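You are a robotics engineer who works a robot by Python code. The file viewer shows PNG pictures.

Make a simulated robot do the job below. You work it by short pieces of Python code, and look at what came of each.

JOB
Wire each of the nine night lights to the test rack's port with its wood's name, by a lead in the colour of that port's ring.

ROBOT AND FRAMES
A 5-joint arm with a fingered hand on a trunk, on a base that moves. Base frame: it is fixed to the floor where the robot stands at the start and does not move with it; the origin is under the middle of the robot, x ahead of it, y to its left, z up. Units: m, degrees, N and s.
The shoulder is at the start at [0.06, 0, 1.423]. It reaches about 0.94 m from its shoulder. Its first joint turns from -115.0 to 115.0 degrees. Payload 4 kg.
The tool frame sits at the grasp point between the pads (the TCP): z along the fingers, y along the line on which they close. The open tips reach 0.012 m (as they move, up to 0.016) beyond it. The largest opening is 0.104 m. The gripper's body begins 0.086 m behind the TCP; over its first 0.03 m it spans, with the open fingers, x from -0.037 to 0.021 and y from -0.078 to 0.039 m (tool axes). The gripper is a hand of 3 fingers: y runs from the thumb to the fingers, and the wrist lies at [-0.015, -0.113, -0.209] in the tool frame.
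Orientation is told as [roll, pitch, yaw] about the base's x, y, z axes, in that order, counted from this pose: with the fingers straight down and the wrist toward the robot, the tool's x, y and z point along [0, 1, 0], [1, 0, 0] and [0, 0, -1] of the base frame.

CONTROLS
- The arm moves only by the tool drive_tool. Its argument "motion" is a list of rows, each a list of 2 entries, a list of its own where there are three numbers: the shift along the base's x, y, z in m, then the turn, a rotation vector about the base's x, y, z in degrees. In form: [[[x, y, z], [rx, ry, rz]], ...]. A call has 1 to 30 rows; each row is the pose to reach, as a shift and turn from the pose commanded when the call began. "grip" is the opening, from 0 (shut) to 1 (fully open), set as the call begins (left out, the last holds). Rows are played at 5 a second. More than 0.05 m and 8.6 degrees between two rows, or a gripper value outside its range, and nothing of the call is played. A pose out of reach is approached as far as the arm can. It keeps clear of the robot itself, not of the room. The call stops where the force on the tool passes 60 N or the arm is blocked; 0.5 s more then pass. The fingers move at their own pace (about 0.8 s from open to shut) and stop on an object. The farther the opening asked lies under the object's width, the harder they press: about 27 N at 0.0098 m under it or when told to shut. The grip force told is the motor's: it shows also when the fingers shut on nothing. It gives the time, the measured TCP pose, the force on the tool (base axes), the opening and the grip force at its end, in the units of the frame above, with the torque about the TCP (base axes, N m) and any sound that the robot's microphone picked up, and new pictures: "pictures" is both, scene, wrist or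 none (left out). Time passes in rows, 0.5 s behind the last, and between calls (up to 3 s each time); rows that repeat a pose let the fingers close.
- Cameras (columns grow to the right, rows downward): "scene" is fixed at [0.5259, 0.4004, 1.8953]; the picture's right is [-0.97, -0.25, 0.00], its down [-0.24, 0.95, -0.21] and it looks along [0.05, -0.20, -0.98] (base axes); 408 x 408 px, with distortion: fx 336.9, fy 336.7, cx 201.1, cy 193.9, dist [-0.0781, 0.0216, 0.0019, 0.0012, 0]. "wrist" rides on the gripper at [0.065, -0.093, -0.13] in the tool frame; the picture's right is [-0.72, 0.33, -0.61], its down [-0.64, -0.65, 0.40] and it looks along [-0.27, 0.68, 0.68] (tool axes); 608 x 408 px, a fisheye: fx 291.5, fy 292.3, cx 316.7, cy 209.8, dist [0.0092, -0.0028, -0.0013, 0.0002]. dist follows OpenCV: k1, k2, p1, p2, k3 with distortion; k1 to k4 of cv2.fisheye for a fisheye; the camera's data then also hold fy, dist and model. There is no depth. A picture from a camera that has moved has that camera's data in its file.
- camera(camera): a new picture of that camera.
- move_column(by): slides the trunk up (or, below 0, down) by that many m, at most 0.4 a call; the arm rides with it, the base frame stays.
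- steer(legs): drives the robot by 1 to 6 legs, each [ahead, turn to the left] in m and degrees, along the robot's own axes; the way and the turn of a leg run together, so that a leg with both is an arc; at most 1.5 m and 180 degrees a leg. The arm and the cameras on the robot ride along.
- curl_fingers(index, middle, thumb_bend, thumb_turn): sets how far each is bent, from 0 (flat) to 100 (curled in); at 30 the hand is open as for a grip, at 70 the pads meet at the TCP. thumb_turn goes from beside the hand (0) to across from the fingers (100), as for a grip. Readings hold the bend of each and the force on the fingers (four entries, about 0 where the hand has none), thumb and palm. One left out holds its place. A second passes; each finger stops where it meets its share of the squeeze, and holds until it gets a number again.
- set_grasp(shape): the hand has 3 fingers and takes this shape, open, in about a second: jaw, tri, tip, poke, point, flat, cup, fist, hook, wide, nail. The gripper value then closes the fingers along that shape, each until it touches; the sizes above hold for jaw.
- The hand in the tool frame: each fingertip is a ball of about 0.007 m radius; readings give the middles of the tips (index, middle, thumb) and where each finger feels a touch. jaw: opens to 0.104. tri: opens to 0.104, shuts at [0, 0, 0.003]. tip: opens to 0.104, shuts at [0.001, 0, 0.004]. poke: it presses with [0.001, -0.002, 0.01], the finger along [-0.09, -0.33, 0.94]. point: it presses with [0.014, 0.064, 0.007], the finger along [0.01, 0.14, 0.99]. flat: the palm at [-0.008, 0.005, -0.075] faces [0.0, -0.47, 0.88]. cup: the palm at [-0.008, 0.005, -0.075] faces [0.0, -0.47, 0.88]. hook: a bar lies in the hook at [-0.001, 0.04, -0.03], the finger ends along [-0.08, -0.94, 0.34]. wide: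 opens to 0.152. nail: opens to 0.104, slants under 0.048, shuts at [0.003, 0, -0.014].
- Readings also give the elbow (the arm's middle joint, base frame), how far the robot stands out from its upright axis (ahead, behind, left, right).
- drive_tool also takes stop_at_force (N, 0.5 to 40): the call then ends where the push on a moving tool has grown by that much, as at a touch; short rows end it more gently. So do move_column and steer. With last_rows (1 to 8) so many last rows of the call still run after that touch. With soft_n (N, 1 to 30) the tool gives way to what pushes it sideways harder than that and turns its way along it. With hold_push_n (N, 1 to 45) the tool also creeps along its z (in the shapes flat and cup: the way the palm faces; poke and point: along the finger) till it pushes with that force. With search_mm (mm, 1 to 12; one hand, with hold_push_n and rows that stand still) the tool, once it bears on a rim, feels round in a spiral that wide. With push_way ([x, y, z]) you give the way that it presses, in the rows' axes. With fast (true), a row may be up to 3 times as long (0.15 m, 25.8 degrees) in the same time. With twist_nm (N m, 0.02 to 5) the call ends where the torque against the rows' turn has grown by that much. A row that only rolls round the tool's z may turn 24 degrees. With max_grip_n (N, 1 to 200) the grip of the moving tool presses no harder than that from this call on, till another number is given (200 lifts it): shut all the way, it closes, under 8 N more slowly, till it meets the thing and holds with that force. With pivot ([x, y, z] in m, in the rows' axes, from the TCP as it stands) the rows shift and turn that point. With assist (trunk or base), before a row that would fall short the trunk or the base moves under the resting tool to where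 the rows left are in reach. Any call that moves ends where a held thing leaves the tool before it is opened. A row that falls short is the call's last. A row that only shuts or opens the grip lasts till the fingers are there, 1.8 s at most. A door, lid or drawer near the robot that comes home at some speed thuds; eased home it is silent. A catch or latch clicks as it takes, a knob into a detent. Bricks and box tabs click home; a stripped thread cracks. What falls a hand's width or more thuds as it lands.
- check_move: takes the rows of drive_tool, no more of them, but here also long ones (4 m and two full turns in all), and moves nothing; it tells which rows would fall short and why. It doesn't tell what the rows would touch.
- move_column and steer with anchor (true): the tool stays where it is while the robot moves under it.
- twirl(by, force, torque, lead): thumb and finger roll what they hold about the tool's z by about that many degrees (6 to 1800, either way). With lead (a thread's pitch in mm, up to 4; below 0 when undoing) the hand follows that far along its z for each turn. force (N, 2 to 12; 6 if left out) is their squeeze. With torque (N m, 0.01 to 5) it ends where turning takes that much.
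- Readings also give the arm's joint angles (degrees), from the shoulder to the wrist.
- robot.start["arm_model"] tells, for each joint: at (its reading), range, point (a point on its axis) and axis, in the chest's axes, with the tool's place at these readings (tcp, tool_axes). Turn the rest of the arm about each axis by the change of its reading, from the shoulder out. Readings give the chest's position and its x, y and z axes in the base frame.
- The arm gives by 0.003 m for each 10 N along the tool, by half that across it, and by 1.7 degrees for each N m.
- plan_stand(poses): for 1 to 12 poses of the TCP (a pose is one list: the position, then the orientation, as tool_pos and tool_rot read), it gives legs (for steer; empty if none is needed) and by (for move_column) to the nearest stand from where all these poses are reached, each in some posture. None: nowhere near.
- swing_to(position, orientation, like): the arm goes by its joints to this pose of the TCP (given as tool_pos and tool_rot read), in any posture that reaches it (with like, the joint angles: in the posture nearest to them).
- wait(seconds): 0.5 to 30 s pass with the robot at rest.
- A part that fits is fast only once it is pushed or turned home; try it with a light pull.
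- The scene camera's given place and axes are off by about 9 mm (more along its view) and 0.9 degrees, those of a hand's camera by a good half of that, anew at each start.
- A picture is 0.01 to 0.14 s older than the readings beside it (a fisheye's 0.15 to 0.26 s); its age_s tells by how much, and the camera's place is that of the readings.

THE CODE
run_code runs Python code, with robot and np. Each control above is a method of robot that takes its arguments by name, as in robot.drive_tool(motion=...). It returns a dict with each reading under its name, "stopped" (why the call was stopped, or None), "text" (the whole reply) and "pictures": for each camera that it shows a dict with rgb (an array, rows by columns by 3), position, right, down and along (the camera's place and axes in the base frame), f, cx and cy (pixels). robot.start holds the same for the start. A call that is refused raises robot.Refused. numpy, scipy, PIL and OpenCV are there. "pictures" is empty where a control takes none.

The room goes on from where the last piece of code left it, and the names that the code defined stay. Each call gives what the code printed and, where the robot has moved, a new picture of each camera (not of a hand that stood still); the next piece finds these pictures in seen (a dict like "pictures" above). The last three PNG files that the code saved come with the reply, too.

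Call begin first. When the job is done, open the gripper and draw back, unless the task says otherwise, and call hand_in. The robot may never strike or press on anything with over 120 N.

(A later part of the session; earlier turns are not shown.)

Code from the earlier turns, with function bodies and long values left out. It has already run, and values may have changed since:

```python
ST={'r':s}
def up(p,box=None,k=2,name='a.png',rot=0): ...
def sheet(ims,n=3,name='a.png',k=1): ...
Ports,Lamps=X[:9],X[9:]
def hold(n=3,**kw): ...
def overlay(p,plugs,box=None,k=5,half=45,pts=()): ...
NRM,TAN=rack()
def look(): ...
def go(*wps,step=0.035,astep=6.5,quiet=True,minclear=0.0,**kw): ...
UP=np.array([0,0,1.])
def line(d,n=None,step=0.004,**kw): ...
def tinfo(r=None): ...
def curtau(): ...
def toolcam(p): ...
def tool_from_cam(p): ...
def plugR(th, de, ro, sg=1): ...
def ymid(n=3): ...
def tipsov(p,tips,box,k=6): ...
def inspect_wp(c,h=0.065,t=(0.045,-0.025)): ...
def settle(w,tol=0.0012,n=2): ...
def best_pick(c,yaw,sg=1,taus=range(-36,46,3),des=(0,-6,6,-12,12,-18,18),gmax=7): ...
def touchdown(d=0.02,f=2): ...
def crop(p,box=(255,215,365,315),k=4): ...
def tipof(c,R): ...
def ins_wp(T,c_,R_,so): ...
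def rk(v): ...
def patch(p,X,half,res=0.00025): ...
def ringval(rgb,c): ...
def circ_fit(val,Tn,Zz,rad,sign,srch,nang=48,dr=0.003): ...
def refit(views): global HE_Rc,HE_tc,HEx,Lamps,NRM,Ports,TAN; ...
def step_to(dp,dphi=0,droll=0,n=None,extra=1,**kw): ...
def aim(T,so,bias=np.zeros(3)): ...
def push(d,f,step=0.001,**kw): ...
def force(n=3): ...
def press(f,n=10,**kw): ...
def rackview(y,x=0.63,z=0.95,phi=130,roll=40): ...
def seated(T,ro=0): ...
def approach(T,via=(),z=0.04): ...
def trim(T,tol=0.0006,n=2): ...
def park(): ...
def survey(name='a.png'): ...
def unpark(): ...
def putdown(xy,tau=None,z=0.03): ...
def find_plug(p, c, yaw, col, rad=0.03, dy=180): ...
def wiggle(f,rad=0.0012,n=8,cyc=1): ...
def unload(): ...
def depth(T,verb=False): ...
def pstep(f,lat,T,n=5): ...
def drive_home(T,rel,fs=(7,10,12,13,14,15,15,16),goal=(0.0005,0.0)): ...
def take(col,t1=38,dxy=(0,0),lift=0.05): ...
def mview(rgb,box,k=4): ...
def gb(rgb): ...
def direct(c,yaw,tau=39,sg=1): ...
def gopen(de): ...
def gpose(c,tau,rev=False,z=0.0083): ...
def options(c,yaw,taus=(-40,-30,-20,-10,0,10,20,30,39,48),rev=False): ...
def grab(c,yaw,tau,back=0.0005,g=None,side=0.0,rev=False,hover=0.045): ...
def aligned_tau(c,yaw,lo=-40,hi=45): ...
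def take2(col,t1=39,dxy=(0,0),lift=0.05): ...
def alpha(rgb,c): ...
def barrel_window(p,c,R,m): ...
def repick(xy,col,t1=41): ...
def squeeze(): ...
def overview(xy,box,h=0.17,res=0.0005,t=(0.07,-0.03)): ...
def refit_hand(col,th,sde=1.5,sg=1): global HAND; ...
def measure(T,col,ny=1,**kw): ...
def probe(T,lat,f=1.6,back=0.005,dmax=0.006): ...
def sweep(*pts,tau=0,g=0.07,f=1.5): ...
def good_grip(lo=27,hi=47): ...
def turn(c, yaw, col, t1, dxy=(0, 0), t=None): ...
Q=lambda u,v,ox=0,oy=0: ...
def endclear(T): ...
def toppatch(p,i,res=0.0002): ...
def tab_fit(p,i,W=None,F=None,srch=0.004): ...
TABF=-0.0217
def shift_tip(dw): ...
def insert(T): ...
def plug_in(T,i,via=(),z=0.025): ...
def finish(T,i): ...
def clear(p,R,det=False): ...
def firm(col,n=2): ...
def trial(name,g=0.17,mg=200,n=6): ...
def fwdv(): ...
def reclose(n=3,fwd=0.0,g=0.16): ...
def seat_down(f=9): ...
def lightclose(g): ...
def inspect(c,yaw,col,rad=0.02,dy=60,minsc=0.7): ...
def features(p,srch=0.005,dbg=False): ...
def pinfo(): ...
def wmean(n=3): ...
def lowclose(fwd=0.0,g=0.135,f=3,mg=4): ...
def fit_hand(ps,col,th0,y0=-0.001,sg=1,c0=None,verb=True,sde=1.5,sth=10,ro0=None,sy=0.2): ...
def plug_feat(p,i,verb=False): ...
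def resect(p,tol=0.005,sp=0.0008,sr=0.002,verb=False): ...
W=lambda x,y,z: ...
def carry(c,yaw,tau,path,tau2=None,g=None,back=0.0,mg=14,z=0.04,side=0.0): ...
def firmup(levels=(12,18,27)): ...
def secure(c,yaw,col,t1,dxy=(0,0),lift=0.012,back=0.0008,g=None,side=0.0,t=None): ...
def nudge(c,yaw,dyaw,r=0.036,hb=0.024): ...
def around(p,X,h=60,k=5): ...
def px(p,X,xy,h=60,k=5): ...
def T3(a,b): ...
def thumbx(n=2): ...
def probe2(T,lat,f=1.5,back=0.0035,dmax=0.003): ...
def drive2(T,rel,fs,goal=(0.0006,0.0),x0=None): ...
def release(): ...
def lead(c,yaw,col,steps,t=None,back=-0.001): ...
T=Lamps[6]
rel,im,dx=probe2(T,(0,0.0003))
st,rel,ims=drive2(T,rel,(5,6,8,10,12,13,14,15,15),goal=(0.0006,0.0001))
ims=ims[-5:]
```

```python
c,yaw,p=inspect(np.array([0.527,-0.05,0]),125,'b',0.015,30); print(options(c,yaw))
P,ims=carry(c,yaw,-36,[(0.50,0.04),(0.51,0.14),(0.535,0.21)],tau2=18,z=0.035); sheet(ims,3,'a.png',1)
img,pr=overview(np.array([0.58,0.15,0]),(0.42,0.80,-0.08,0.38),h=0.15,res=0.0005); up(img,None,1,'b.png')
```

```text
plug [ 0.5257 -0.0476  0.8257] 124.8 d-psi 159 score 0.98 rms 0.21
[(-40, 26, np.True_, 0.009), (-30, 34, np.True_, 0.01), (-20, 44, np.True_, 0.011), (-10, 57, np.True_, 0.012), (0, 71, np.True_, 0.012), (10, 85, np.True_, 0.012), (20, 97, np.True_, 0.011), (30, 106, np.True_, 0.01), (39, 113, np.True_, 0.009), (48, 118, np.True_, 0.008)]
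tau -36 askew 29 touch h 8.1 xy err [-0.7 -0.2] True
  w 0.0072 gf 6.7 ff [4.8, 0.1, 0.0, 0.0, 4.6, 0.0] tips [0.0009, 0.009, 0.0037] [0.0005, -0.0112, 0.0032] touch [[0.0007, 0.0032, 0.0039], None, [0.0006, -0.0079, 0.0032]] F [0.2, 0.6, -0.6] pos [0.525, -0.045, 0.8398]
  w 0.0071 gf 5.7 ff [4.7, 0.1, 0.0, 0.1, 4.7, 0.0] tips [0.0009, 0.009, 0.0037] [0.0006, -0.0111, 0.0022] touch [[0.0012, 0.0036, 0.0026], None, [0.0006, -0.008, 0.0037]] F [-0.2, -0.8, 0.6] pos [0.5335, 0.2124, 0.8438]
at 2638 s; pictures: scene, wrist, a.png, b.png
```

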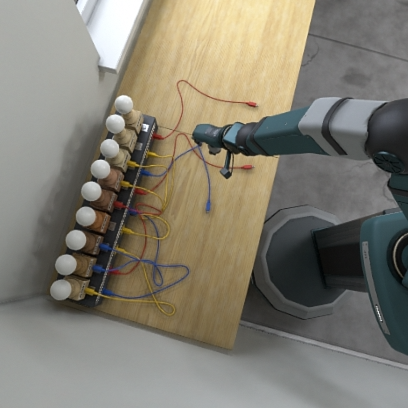

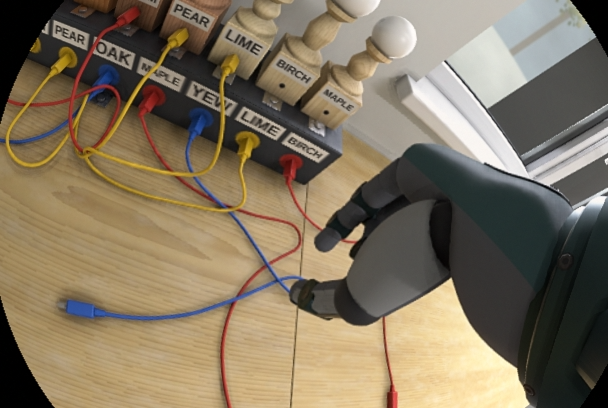

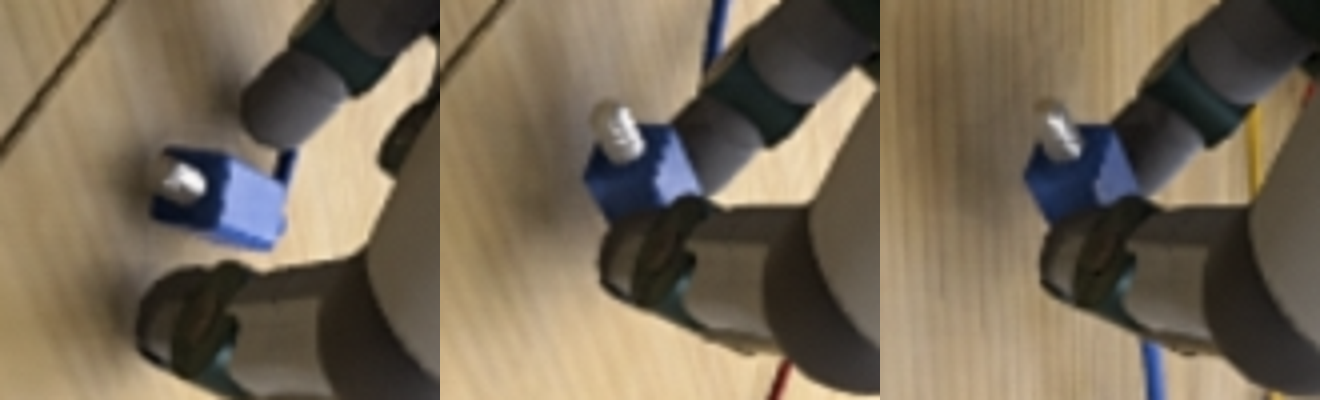

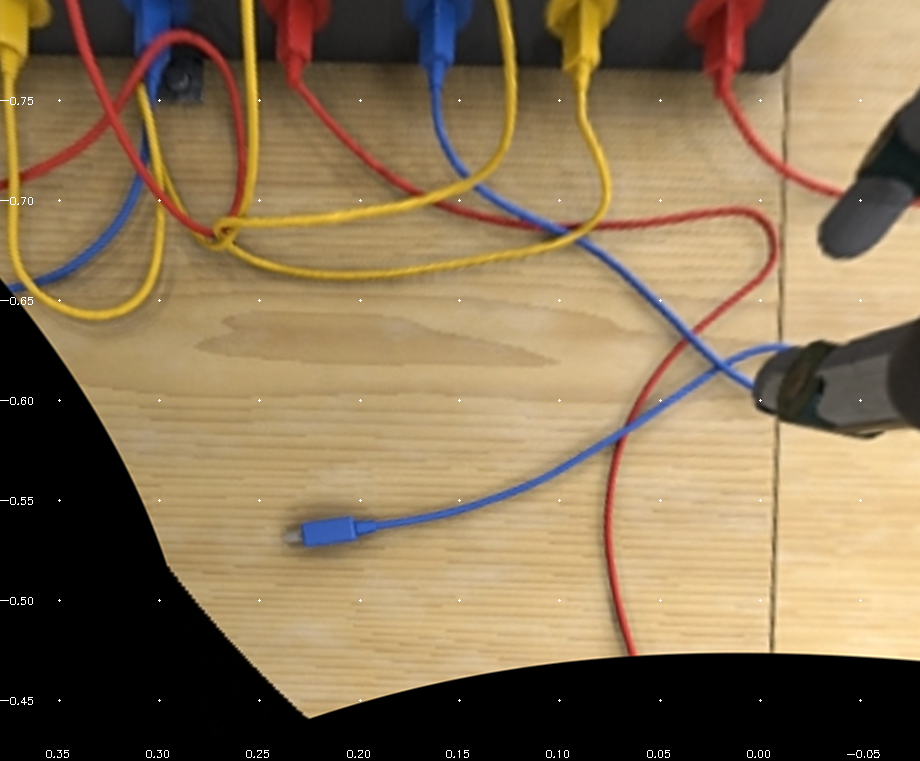

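```python
c,yaw,p=inspect(np.array([0.534,0.216,0]),95,'b',0.012,25); print(options(c,yaw))
c,yaw,p=lead(c,yaw,'b',[(-6,(-0.01,0.06)),(15,(0.005,0.03)),(38,(0.025,0.02))]); print(options(c,yaw))
img,pr=overview(np.array([0.58,0.20,0]),(0.42,0.80,-0.05,0.42),h=0.15,res=0.0005); up(img,None,1,'b.png')
```

```text
plug [0.535  0.2131 0.8257] 97.3 d-psi 104 score 0.98 rms 0.11
[(-40, -29, np.True_, 0.009), (-30, -21, np.True_, 0.01), (-20, -11, np.True_, 0.011), (-10, 2, np.True_, 0.012), (0, 16, np.True_, 0.012), (10, 30, np.True_, 0.012), (20, 43, np.True_, 0.011), (30, 52, np.True_, 0.01), (39, 59, np.True_, 0.009), (48, 64, np.True_, 0.008)]
tau -11.509390921182444 askew 0 touch h 9.2 xy err [0.4 0.6] True
light 0.0075 4.1
-6 3.1
15 1.8
38 2.2
plug [0.5557 0.3228 0.8257] 88.6 d-psi 83 score 0.98 rms 0.11
[(-40, -50, np.True_, 0.009), (-30, -42, np.True_, 0.01), (-20, -32, np.True_, 0.011), (-10, -19, np.True_, 0.012), (0, -5, np.True_, 0.012), (10, 9, np.True_, 0.012), (20, 21, np.True_, 0.011), (30, 31, np.True_, 0.01), (39, 37, np.True_, 0.009), (48, 42, np.True_, 0.008)]
at 2666 s; pictures: scene, wrist, a.png, b.png
```

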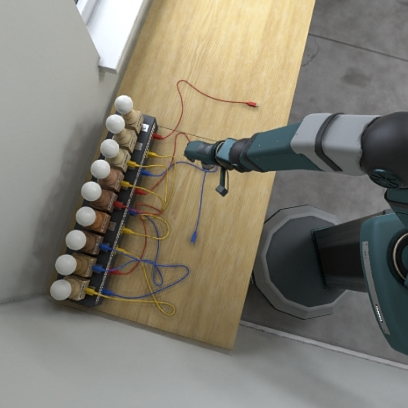

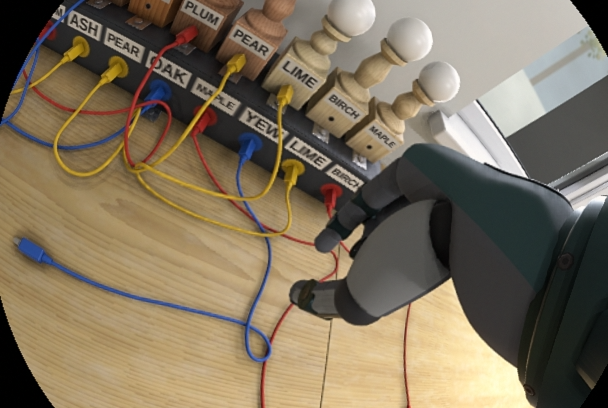

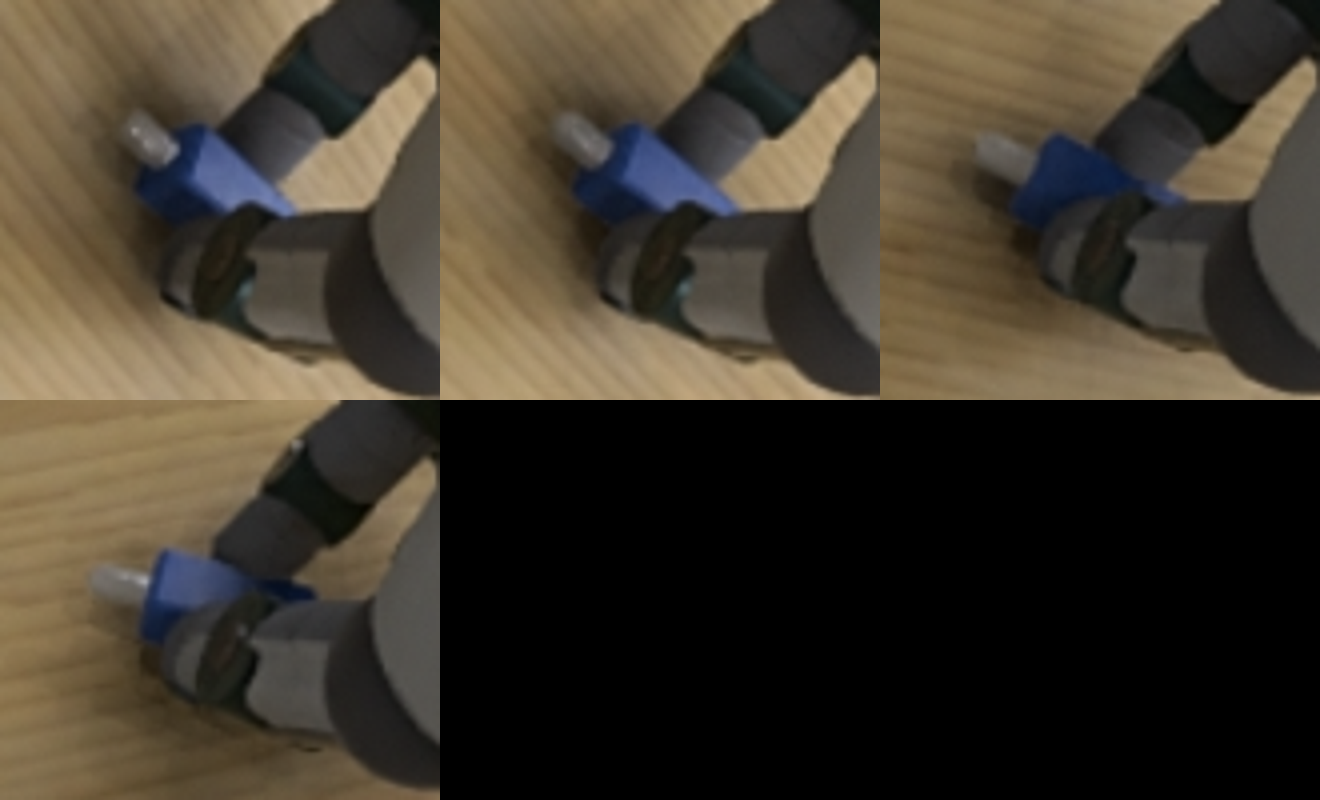

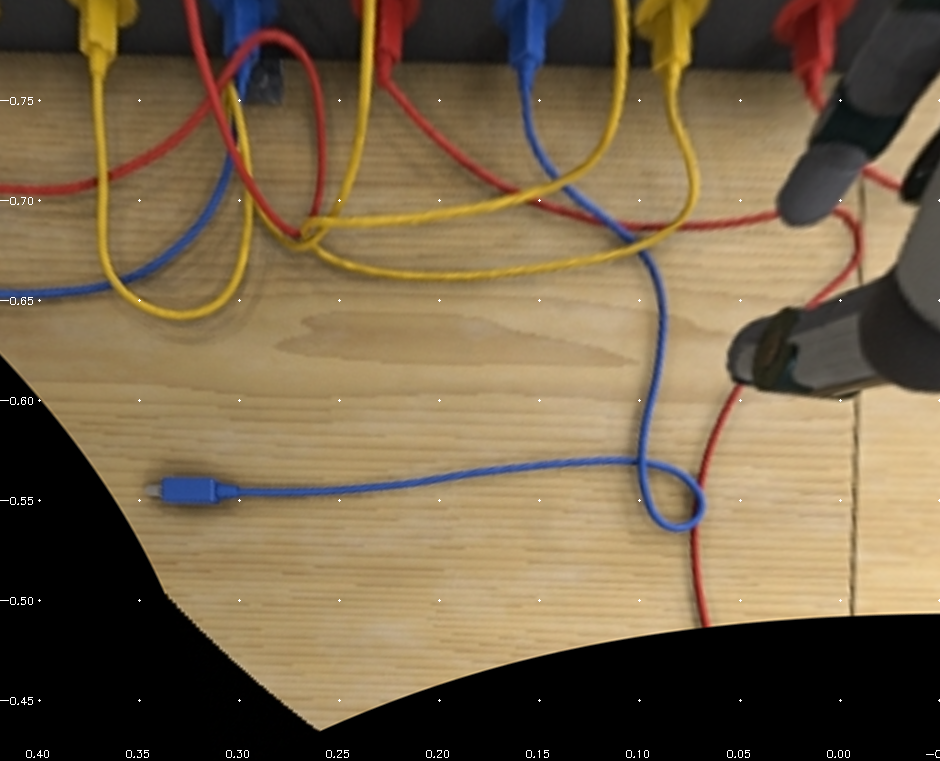

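```python
ims=secure(c,yaw,'b',35,dxy=(0.012,0.004),back=0.0); sheet(ims,3,'a.png',1); endclear(Lamps[3])
```

```text
tau 3.6452728367625173 askew 0 touch h 8.1 xy err [-0.2 -1.2] True
light 0.0085 3.7 6.6
in hand th,de,ro [30.3 -1.3 -0.7] tip [20.  -0.6 16.2] pinch fwd/up [-2.  -0.9] rms 0.102 barrel
  sq 12 12.0 w 0.0068 sep 20.9 dx 1.9
  sq 18 17.7 w 0.0051 sep 20.3 dx 2.4
  sq 27 27.6 w 0.0042 sep 20.3 dx 2.4
in hand th,de,ro [23.8  4.7 -2.4] tip [22.2  1.7 13.7] pinch fwd/up [-2.7 -0.3] rms 0.121 barrel
  w 0.0044 gf 27.2 ff [25.5, 0.0, 0.1, 0.0, 25.4, 0.0] tips [0.0015, 0.0103, 0.0048] [0.0029, -0.0097, 0.0027] touch [[0.0016, 0.0058, 0.0036], None, [0.002, -0.0053, 0.0028]] F [-0.4, 0.0, -0.4] pos [0.5682, 0.3248, 0.8427]
[ 20.  71.  59.  28. 107.] {'table': (0.0888, 0), 'rack': (0.0033, 0), 'lamps': (0.0097, 0), 'bulbs': (0.0364, 13), 'wall': (0.2569, 5), 'plugs': (0.0019, 1)}
at 2685 s; pictures: scene, wrist, a.png
```

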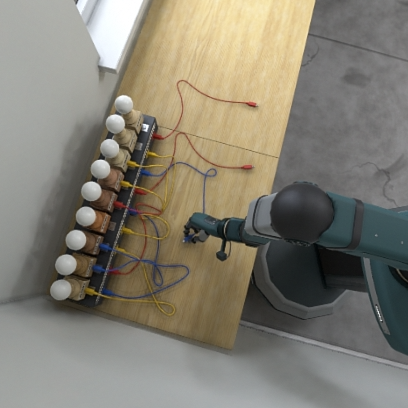

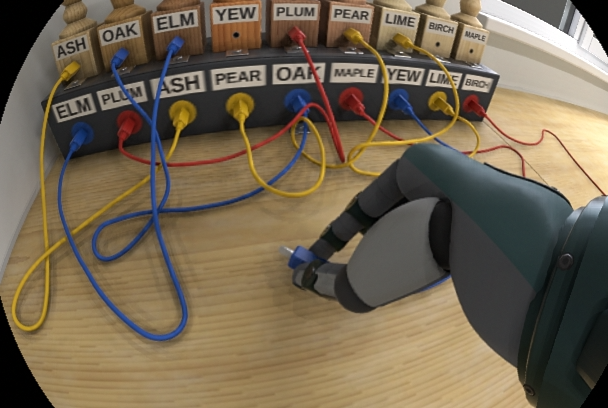

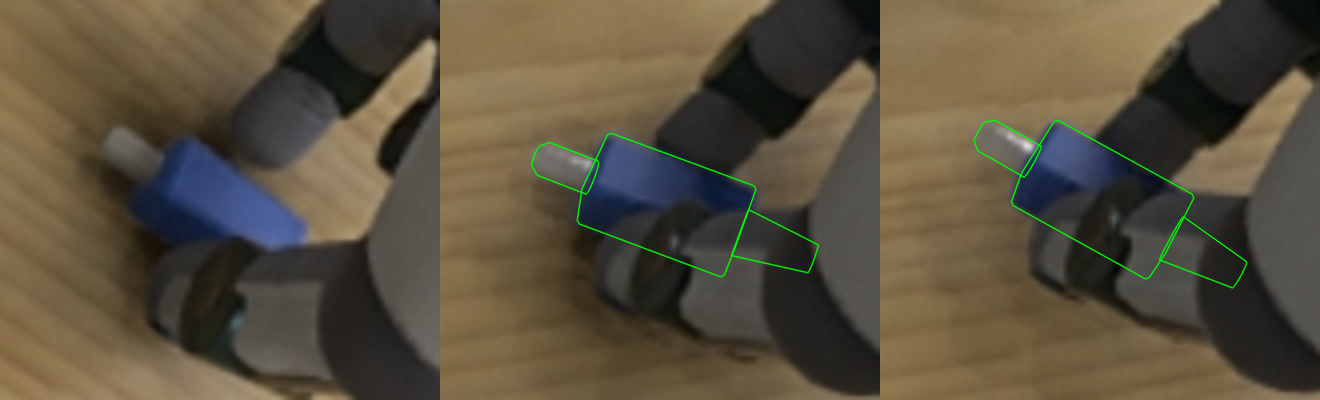

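```python
ims=[]
for n in (18,12):
    hold(4,grip=0.0,max_grip_n=n); ims.append(refit_hand('b',27)); tinfo()
sheet(ims,3,'a.png',1)
```

```text
in hand th,de,ro [36.7 -4.7 -0.3] tip [18.7 -2.7 18.4] pinch fwd/up [-2.3 -0.7] rms 0.135 barrel
  w 0.0054 gf 17.8 ff [18.2, 0.1, 0.0, 0.0, 18.1, 0.0] tips [0.0029, 0.0086, 0.0036] [-0.0003, -0.0102, 0.0036] touch [[0.0022, 0.0049, 0.0038], None, [0.0006, -0.0071, 0.0024]] F [-0.4, 0.1, -0.1] pos [0.5682, 0.3248, 0.8427]
in hand th,de,ro [26.9  0.3 -0.8] tip [20.6  0.2 15.5] pinch fwd/up [-2.  -1.4] rms 0.113 barrel
  w 0.0055 gf 11.8 ff [11.6, 0.0, 0.1, 0.0, 11.5, 0.0] tips [0.0009, 0.0092, 0.0043] [0.0002, -0.0116, 0.003] touch [[0.001, 0.0061, 0.0039], None, [0.0, -0.0057, 0.0025]] F [0.1, 0.1, -0.9] pos [0.5682, 0.3247, 0.8427]
at 2691 s; pictures: scene, wrist, a.png
```

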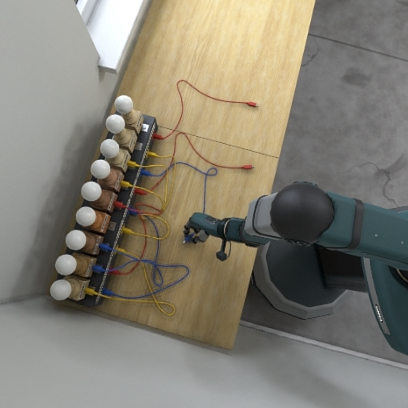

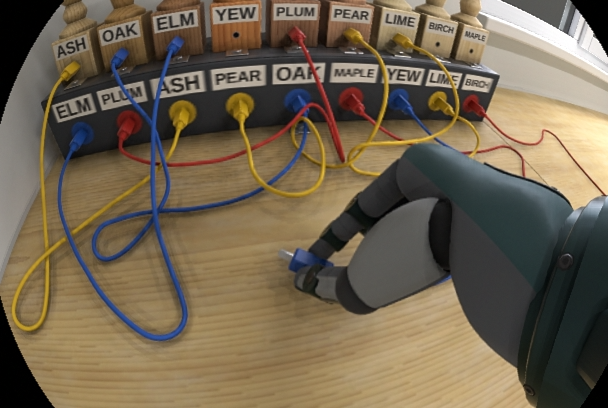

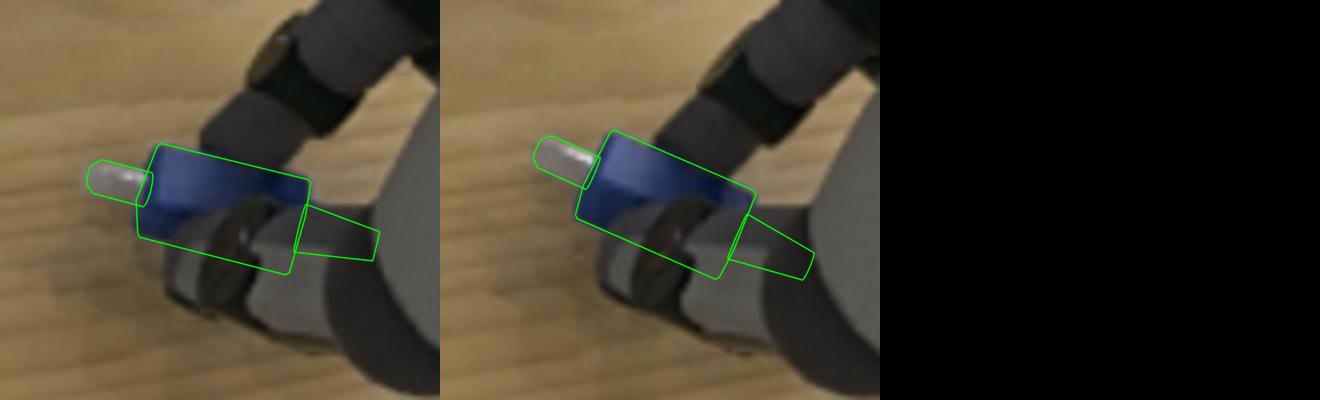

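```python
line(UP*0.025,step=0.008); ims=[refit_hand('b',27),refit_hand('b',27)]
go((np.array([0.58,0.33,0.90]),142,70),(np.array([0.62,0.35,0.945]),152,100),step=0.015); ims.append(refit_hand('b',27)); tinfo()
T=Lamps[3]
ims+=approach(T,via=[(np.array([0.68,0.355,0.965]),157,110)],z=0.025); tinfo(); endclear(T)
ims.append(measure(T,'b',ny=3)); sheet(ims,3,'a.png',1); up(look(),None,1.5,'b.png')
```

```text
in hand th,de,ro [29.4 -1.3 -0.5] tip [19.5 -0.7 16.3] pinch fwd/up [-1.5 -1.6] rms 0.115 barrel
in hand th,de,ro [30.9 -1.2 -0.2] tip [18.7 -0.3 17.4] pinch fwd/up [-1.5 -2.3] rms 0.119 barrel
in hand th,de,ro [29.8 -2.3  0.6] tip [20.4 -1.8 15.5] pinch fwd/up [-2.  -0.3] rms 0.143 barrel
  w 0.0055 gf 12.0 ff [12.5, 0.1, 0.1, 0.1, 12.4, 0.1] tips [0.0009, 0.0087, 0.0038] [-0.0005, -0.0121, 0.0036] touch [[0.0009, 0.0051, 0.004], None, [-0.0004, -0.0075, 0.0027]] F [-0.4, -0.1, -0.3] pos [0.6196, 0.3471, 0.9466]
F [ 0.  -0.2 -0.1]
th,de [27.5 -2.6] tip rel [-14.5   0.2  -0.1] dir [-1.5  1.6] feat 4 shift 1.6
th,de [28.5 -2.4] tip rel [-4.3  2.   0.5] dir [ 0.7 -0.7] feat 4 shift 1.6
  w 0.0055 gf 12.0 ff [12.6, 0.0, 0.1, 0.0, 12.5, 0.0] tips [0.0009, 0.0087, 0.0038] [-0.0005, -0.0121, 0.0036] touch [[0.0013, 0.0052, 0.0035], None, [0.0002, -0.0067, 0.0028]] F [0.1, -0.1, -0.1] pos [0.7757, 0.3529, 0.9259]
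[ 20.  71.  59.  29. 116.] {'table': (0.0873, 0), 'rack': (0.0018, 0), 'lamps': (0.0127, 0), 'bulbs': (0.0303, 13), 'wall': (0.2578, 5), 'plugs': (0.0026, 1)}
th,de [28.6 -2.4] tip rel [-4.4  2.   0.6] dir [ 0.9 -0.7] feat 4 shift 1.5
at 2706 s; pictures: scene, wrist, a.png, b.png
```

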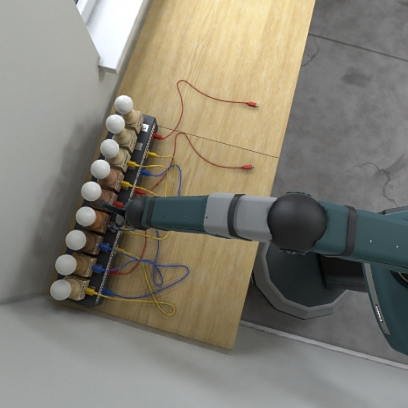

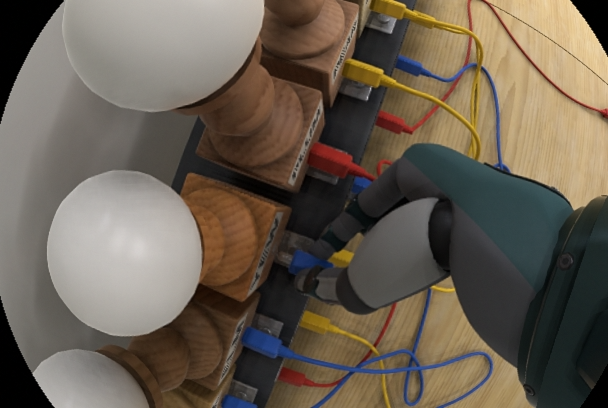

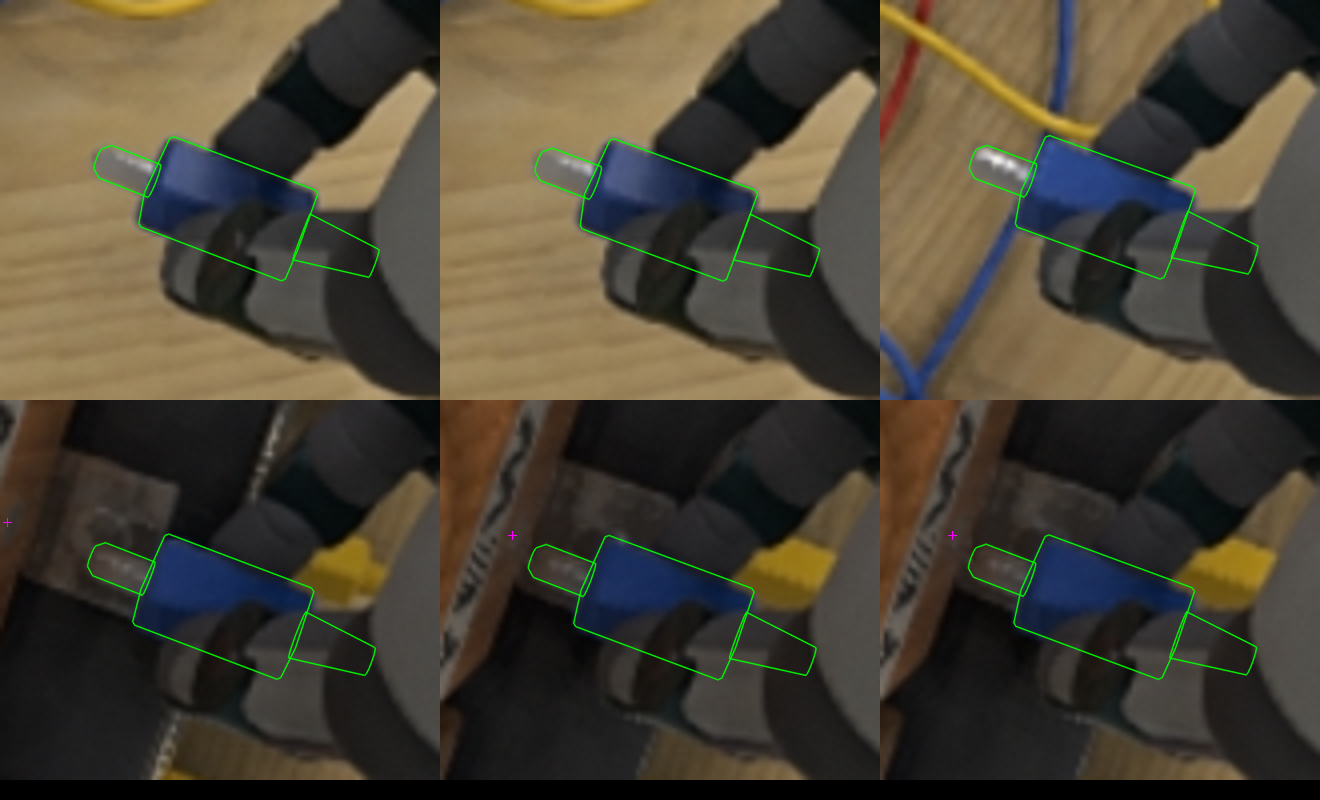

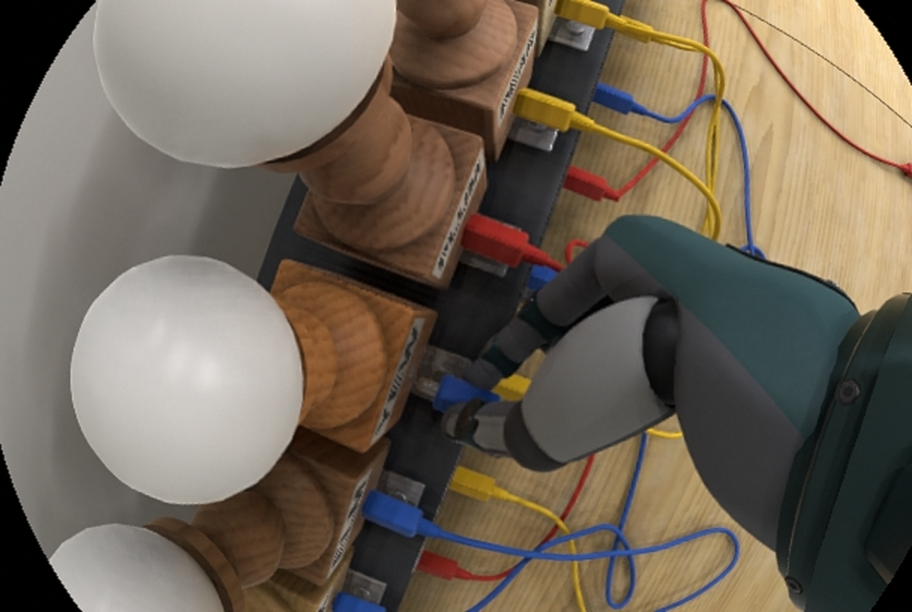

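```python
rel,im,dx=probe2(T,(0,0.0003)); ims=[im]; up(look(),(255,225,325,289),10,'b.png')
if abs(dx)<0.003 and rel[0]>0.0004:
    st,rel,i2=drive2(T,rel,(2,2,3),goal=(0.0006,0.0)); print(st); ims+=i2
sheet(ims,3,'a.png',1)
```

```text
probe [0.  0.3] pre [-3.9  0.1  0.5] -> [ 0.4 -0.2 -0.4] stop F [-0.6 -0.4 -0.5] tips 0.0027 0.0005
at 2713 s; pictures: scene, wrist, b.png, a.png
```

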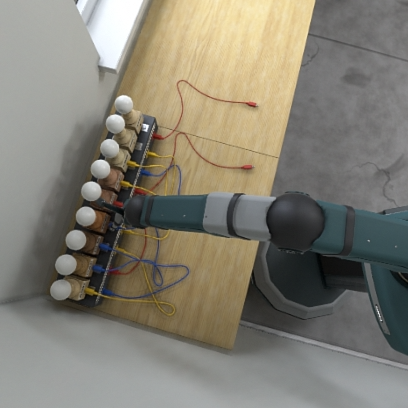

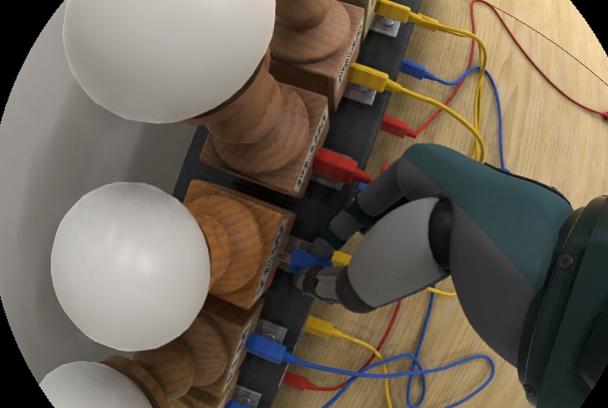

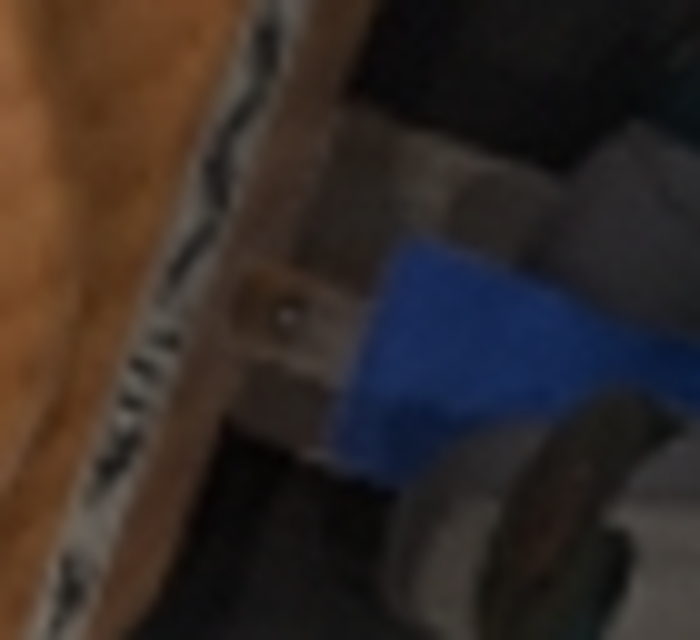

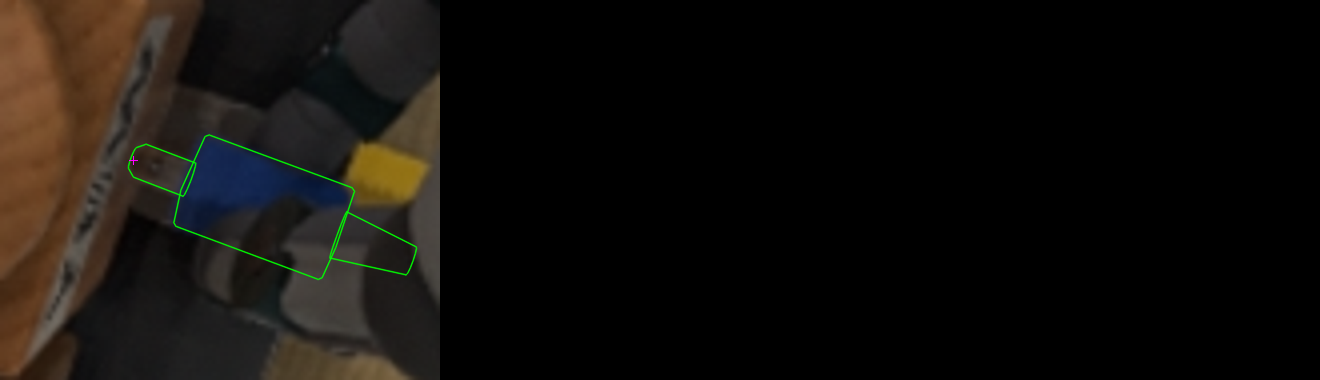

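```python
st,rel,ims=drive2(T,rel,(1.8,2),goal=(0.0005,0.0002)); print(st); tinfo(); sheet(ims,3,'a.png',1); up(look(),(255,225,325,289),10,'b.png')
```

```text
p 1.8 rel [-0.1  0.7  0.2] F [-2.2  0.  -0.7] tx 0.0027 0.0007  
 p 2 rel [-0.1  0.7  0.3] F [-1.6 -0.6 -0.1] tx 0.0027 0.0007  
more
  w 0.0056 gf 12.0 ff [12.2, 0.0, 0.0, 0.0, 11.2, 0.0] tips [0.0027, 0.0097, 0.0033] [0.0007, -0.0115, 0.0028] touch [[0.0022, 0.0068, 0.0045], None, [0.0014, -0.0062, 0.003]] F [-3.4, -1.1, -0.4] pos [0.7795, 0.3508, 0.9255]
at 2717 s; pictures: scene, wrist, a.png, b.png
```

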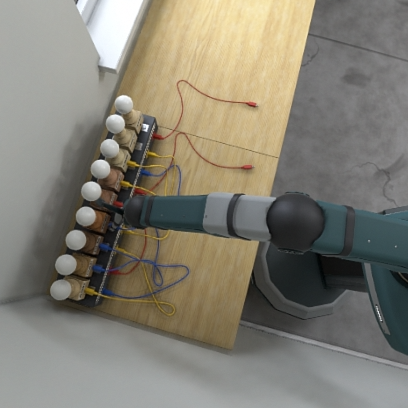

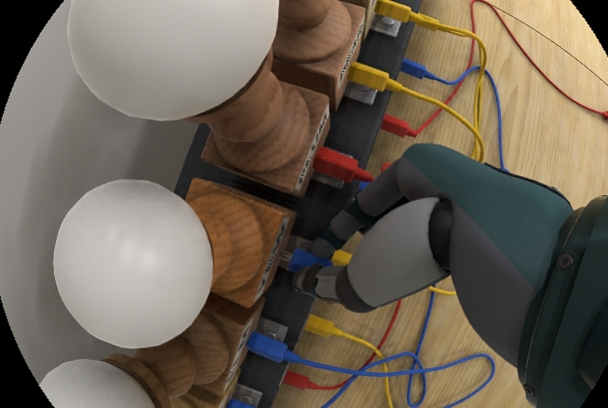

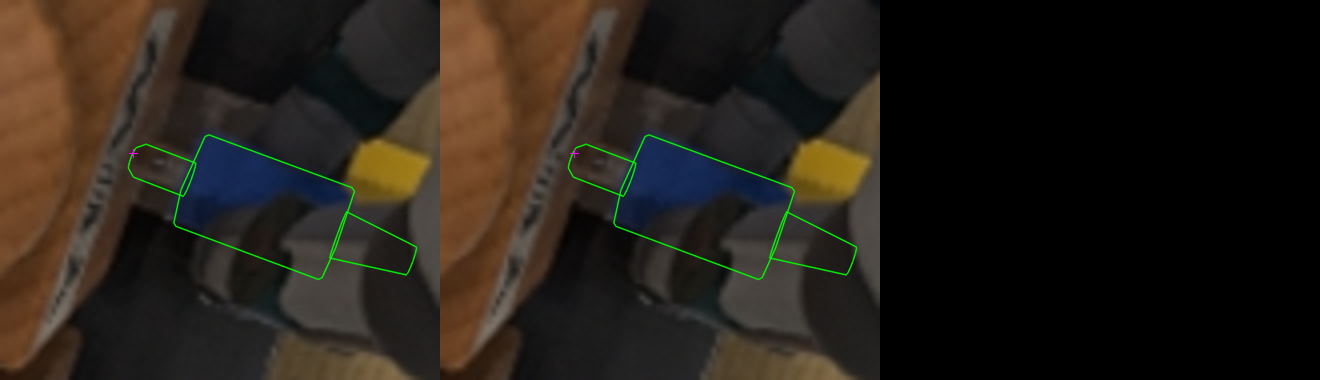

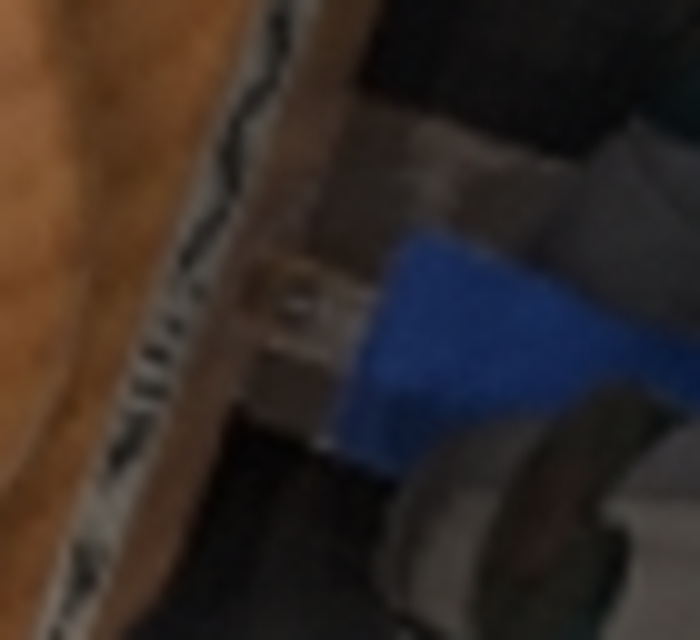

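```python
def find_hole(T,lats,thr=0.0009):
    ims=[]
    for lat in lats:
        rel,im,dx=probe2(T,lat); ims.append(im)
        if abs(dx)>0.003: print('thumb'); line(-NRM*0.003); return None,rel,ims
        if rel[0]>0.0003:
            rel,im,sn,ft=pstep(2,np.clip(np.array(lat)-rel[1:],-0.001,0.001)*0.7,T,n=4); ims.append(im)
            if rel[0]>thr+0.0004: return np.array(lat),rel,ims
    line(-NRM*0.003); return None,rel,ims
line(-NRM*0.003,step=0.001)
lat,rel,ims=find_hole(T,[(0,0.0022),(0,-0.0018)]); print(lat); sheet(ims,3,'a.png',1)
```

```text
probe [0.  2.2] pre [-4.2 -0.6  2.6] -> [0.9 0.7 1.1] stop F [-0.5 -0.2 -1. ] tips 0.0027 0.0011
 p 2 rel [ 0.6 -0.1  1.8] F [-1.9 -0.6 -0.7] tx 0.0027 0.0011  
probe [ 0.  -1.8] pre [-3.5 -0.1 -2.2] -> [-1.5 -0.2 -2.1] stop F [-0.   0.8  0.6] tips 0.0027 0.0013
None
at 2735 s; pictures: scene, wrist, a.png
```

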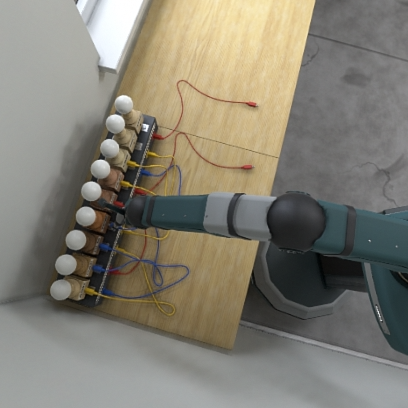

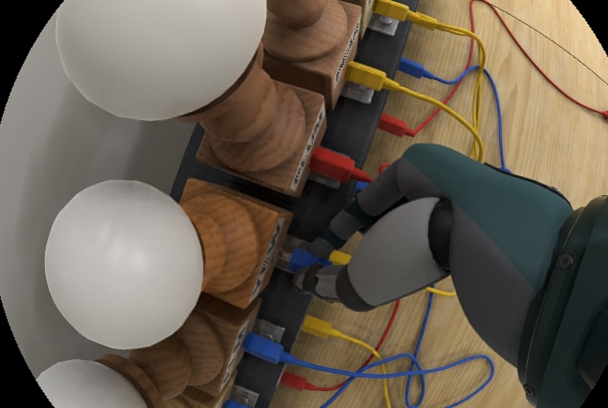

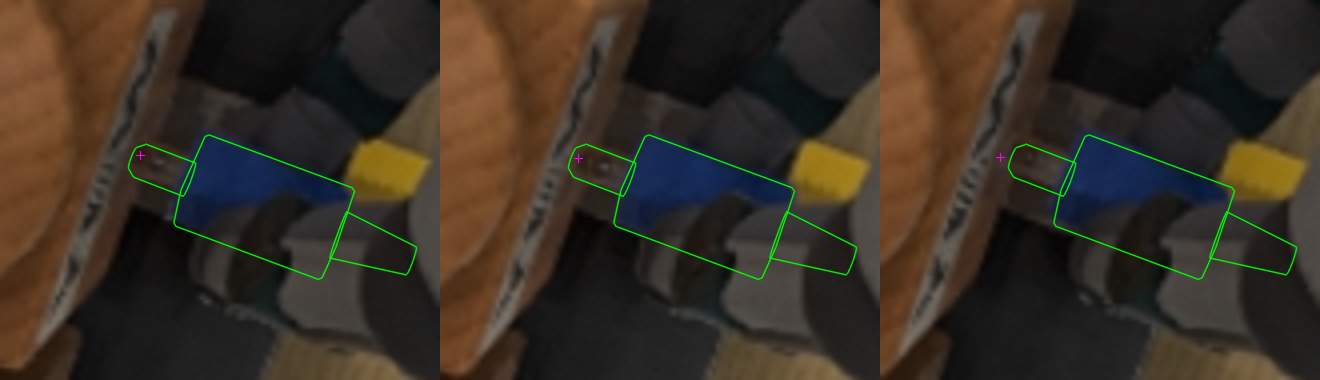

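```python
rel,im,dx=probe2(T,(0.004,0.001)); r2,im2,_,_=pstep(2,np.zeros(2),T,n=4); line(-NRM*0.008,step=0.002)
pr=resect(look())[0]; a,ts,ns,ok=toppatch(pr,3,0.0001); a=np.clip(a.astype(float)*2.2,0,255).astype(np.uint8).copy()
for t in (-0.0118,0.0118): x=int(np.argmin(abs(ts-t))); a[::4,x]=(0,255,0)
for n in (0,TABF): y=int(np.argmin(abs(ns-n))); a[y,::4]=(0,255,0)
b=overlay(pr,[],(262,225,312,270),8,pts=[T]); b=np.clip(np.array(b).astype(float)*2,0,255).astype(np.uint8)
sheet([a,b,im2],3,'a.png',1.4)
```

```text
probe [4. 1.] pre [-3.8  3.1  1.5] -> [-2.1  4.5  0.9] stop F [-0.8 -0.   0.1] tips 0.0027 0.0023
 p 2 rel [-0.6  4.6  1.7] F [-2.9 -1.2 -0.1] tx 0.0027 0.0007
at 2745 s; pictures: scene, wrist, a.png
```

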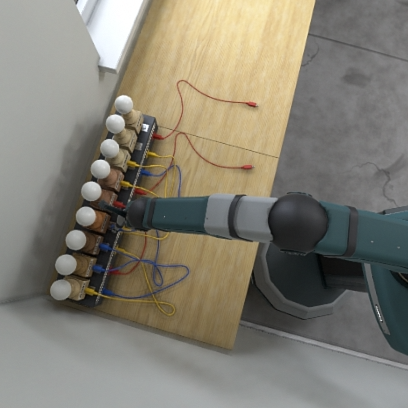

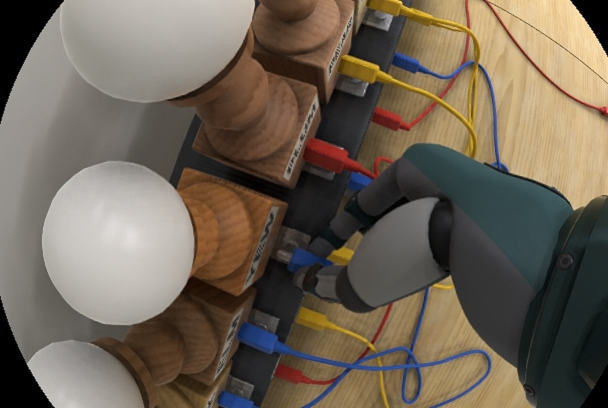

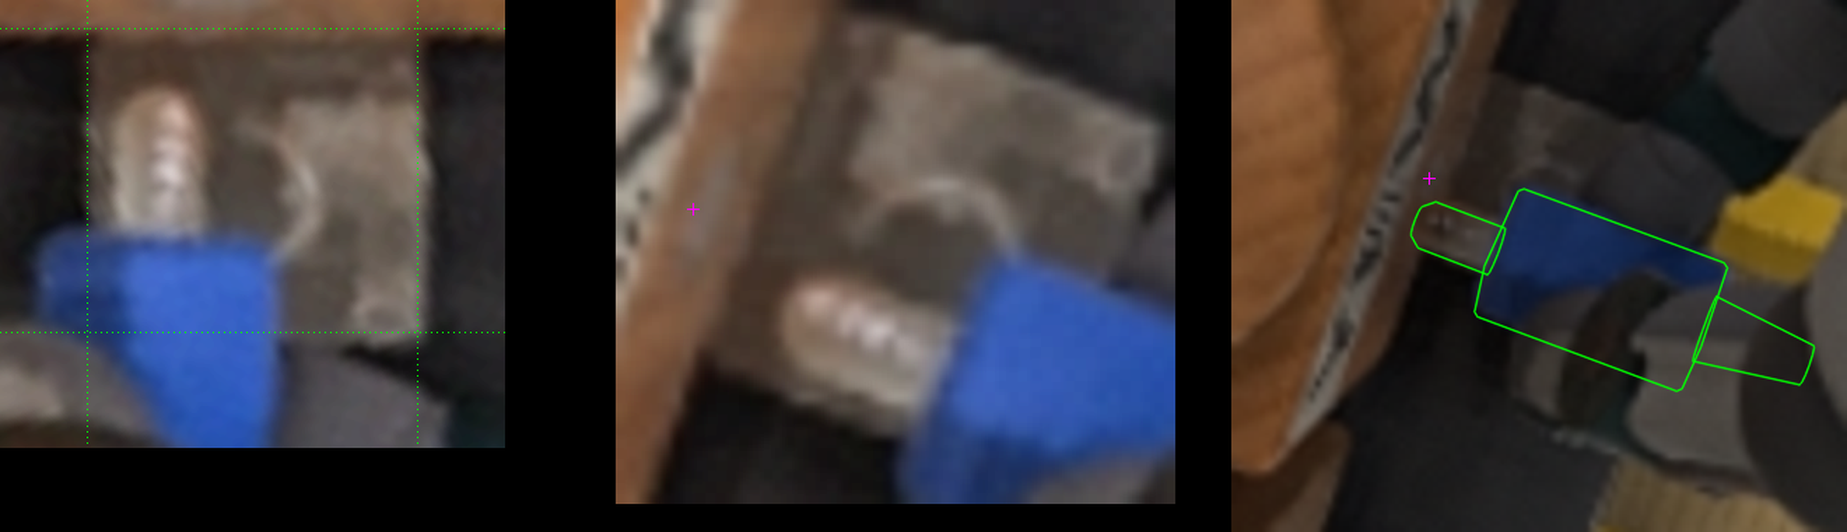

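```python
rel,im,dx=probe2(T,(-0.0003,0.0018),back=0.0045); ims=[im]; x0=ST['r']['fingertips'][2][0]
for f in (2,3,3.5,4):
    rel,im,sn,ft=pstep(f,np.clip(np.array([0.0001,0.0018])-rel[1:],-0.001,0.001)*0.7,T,n=4); ims.append(im)
    if abs(ft[2][0]-x0)>0.0032: print('thumb'); line(-NRM*0.002); break
sheet(ims,3,'a.png',1)
```

```text
probe [-0.3  1.8] pre [-4.6 -0.6  1.4] -> [0.2 0.2 1.4] stop F [-0.   0.4  0.1] tips 0.0027 0.0007
 p 2 rel [ 1.4 -0.3  2. ] F [-2.1  0.1  0.2] tx 0.0027 0.0007  
 p 3 rel [1.1 0.5 1.7] F [-2.1 -1.2 -1.1] tx 0.0027 0.0007  
 p 3.5 rel [ 1.2 -0.2  1.5] F [-3.2 -0.5 -0.1] tx 0.0027 0.0007  
 p 4 rel [ 1.1 -0.1  1.9] F [-2.4  0.2  0.8] tx 0.0027 0.0007
at 2760 s; pictures: scene, wrist, a.png
```

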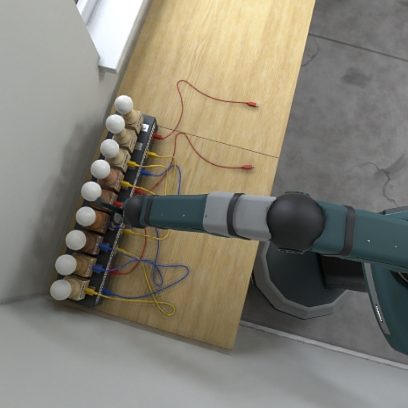

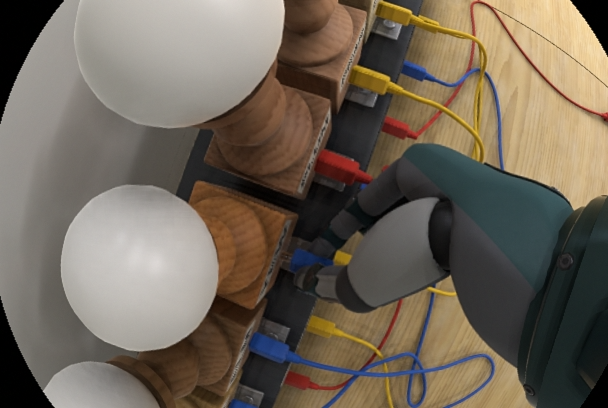

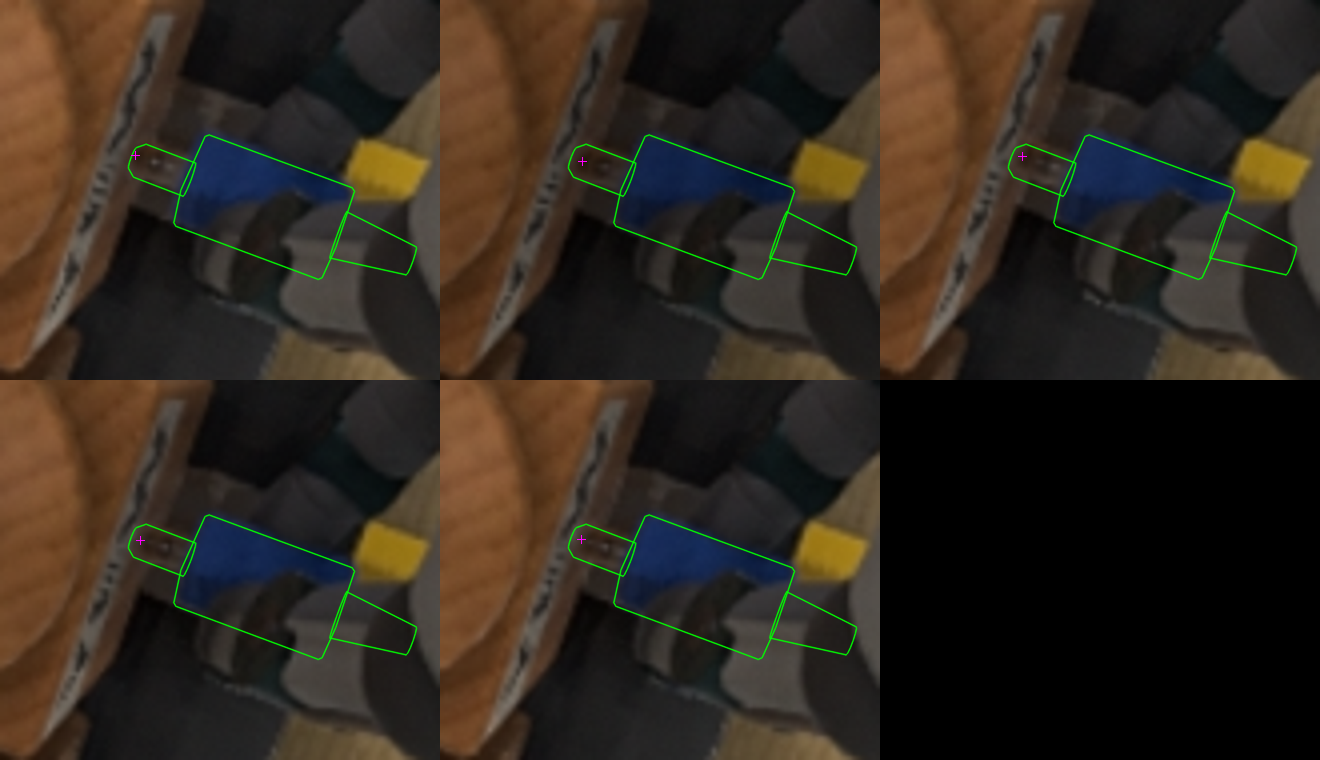

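```python
hold(3,grip=0.0,max_grip_n=18); ims=[]
for f in (5,6,7,8):
    rel,im,sn,ft=pstep(f,np.clip(np.array([0.0007,0.0017])-rel[1:],-0.001,0.001)*0.8+[0.0002,0],T,n=5); ims.append(im)
    if abs(ft[2][0]-x0)>0.0032: print('thumb'); line(-NRM*0.002); break
tinfo(); sheet(ims,3,'a.png',1)
```

```text
p 5 rel [2.6 0.9 2. ] F [-5.1 -0.4  0.1] tx 0.001 0.0007  
 p 6 rel [3.8 0.8 1.3] F [-4.7 -1.1  0.6] tx 0.001 -0.0006  
 p 7 rel [4. 1. 1.] F [-6.9 -1.5  0.1] tx 0.001 -0.0006  
 p 8 rel [4.7 0.4 2. ] F [-6.4 -2.5 -1.5] tx 0.001 0.0001  
  w 0.0053 gf 18.1 ff [19.4, 0.0, 0.0, 0.1, 16.8, 0.0] tips [0.001, 0.0098, 0.004] [0.0001, -0.0118, 0.0018] touch [[0.0008, 0.0061, 0.0037], None, [0.0004, -0.0066, 0.0031]] F [-7.3, -1.7, -2.1] pos [0.7845, 0.3511, 0.9276]
at 2767 s; pictures: scene, wrist, a.png
```

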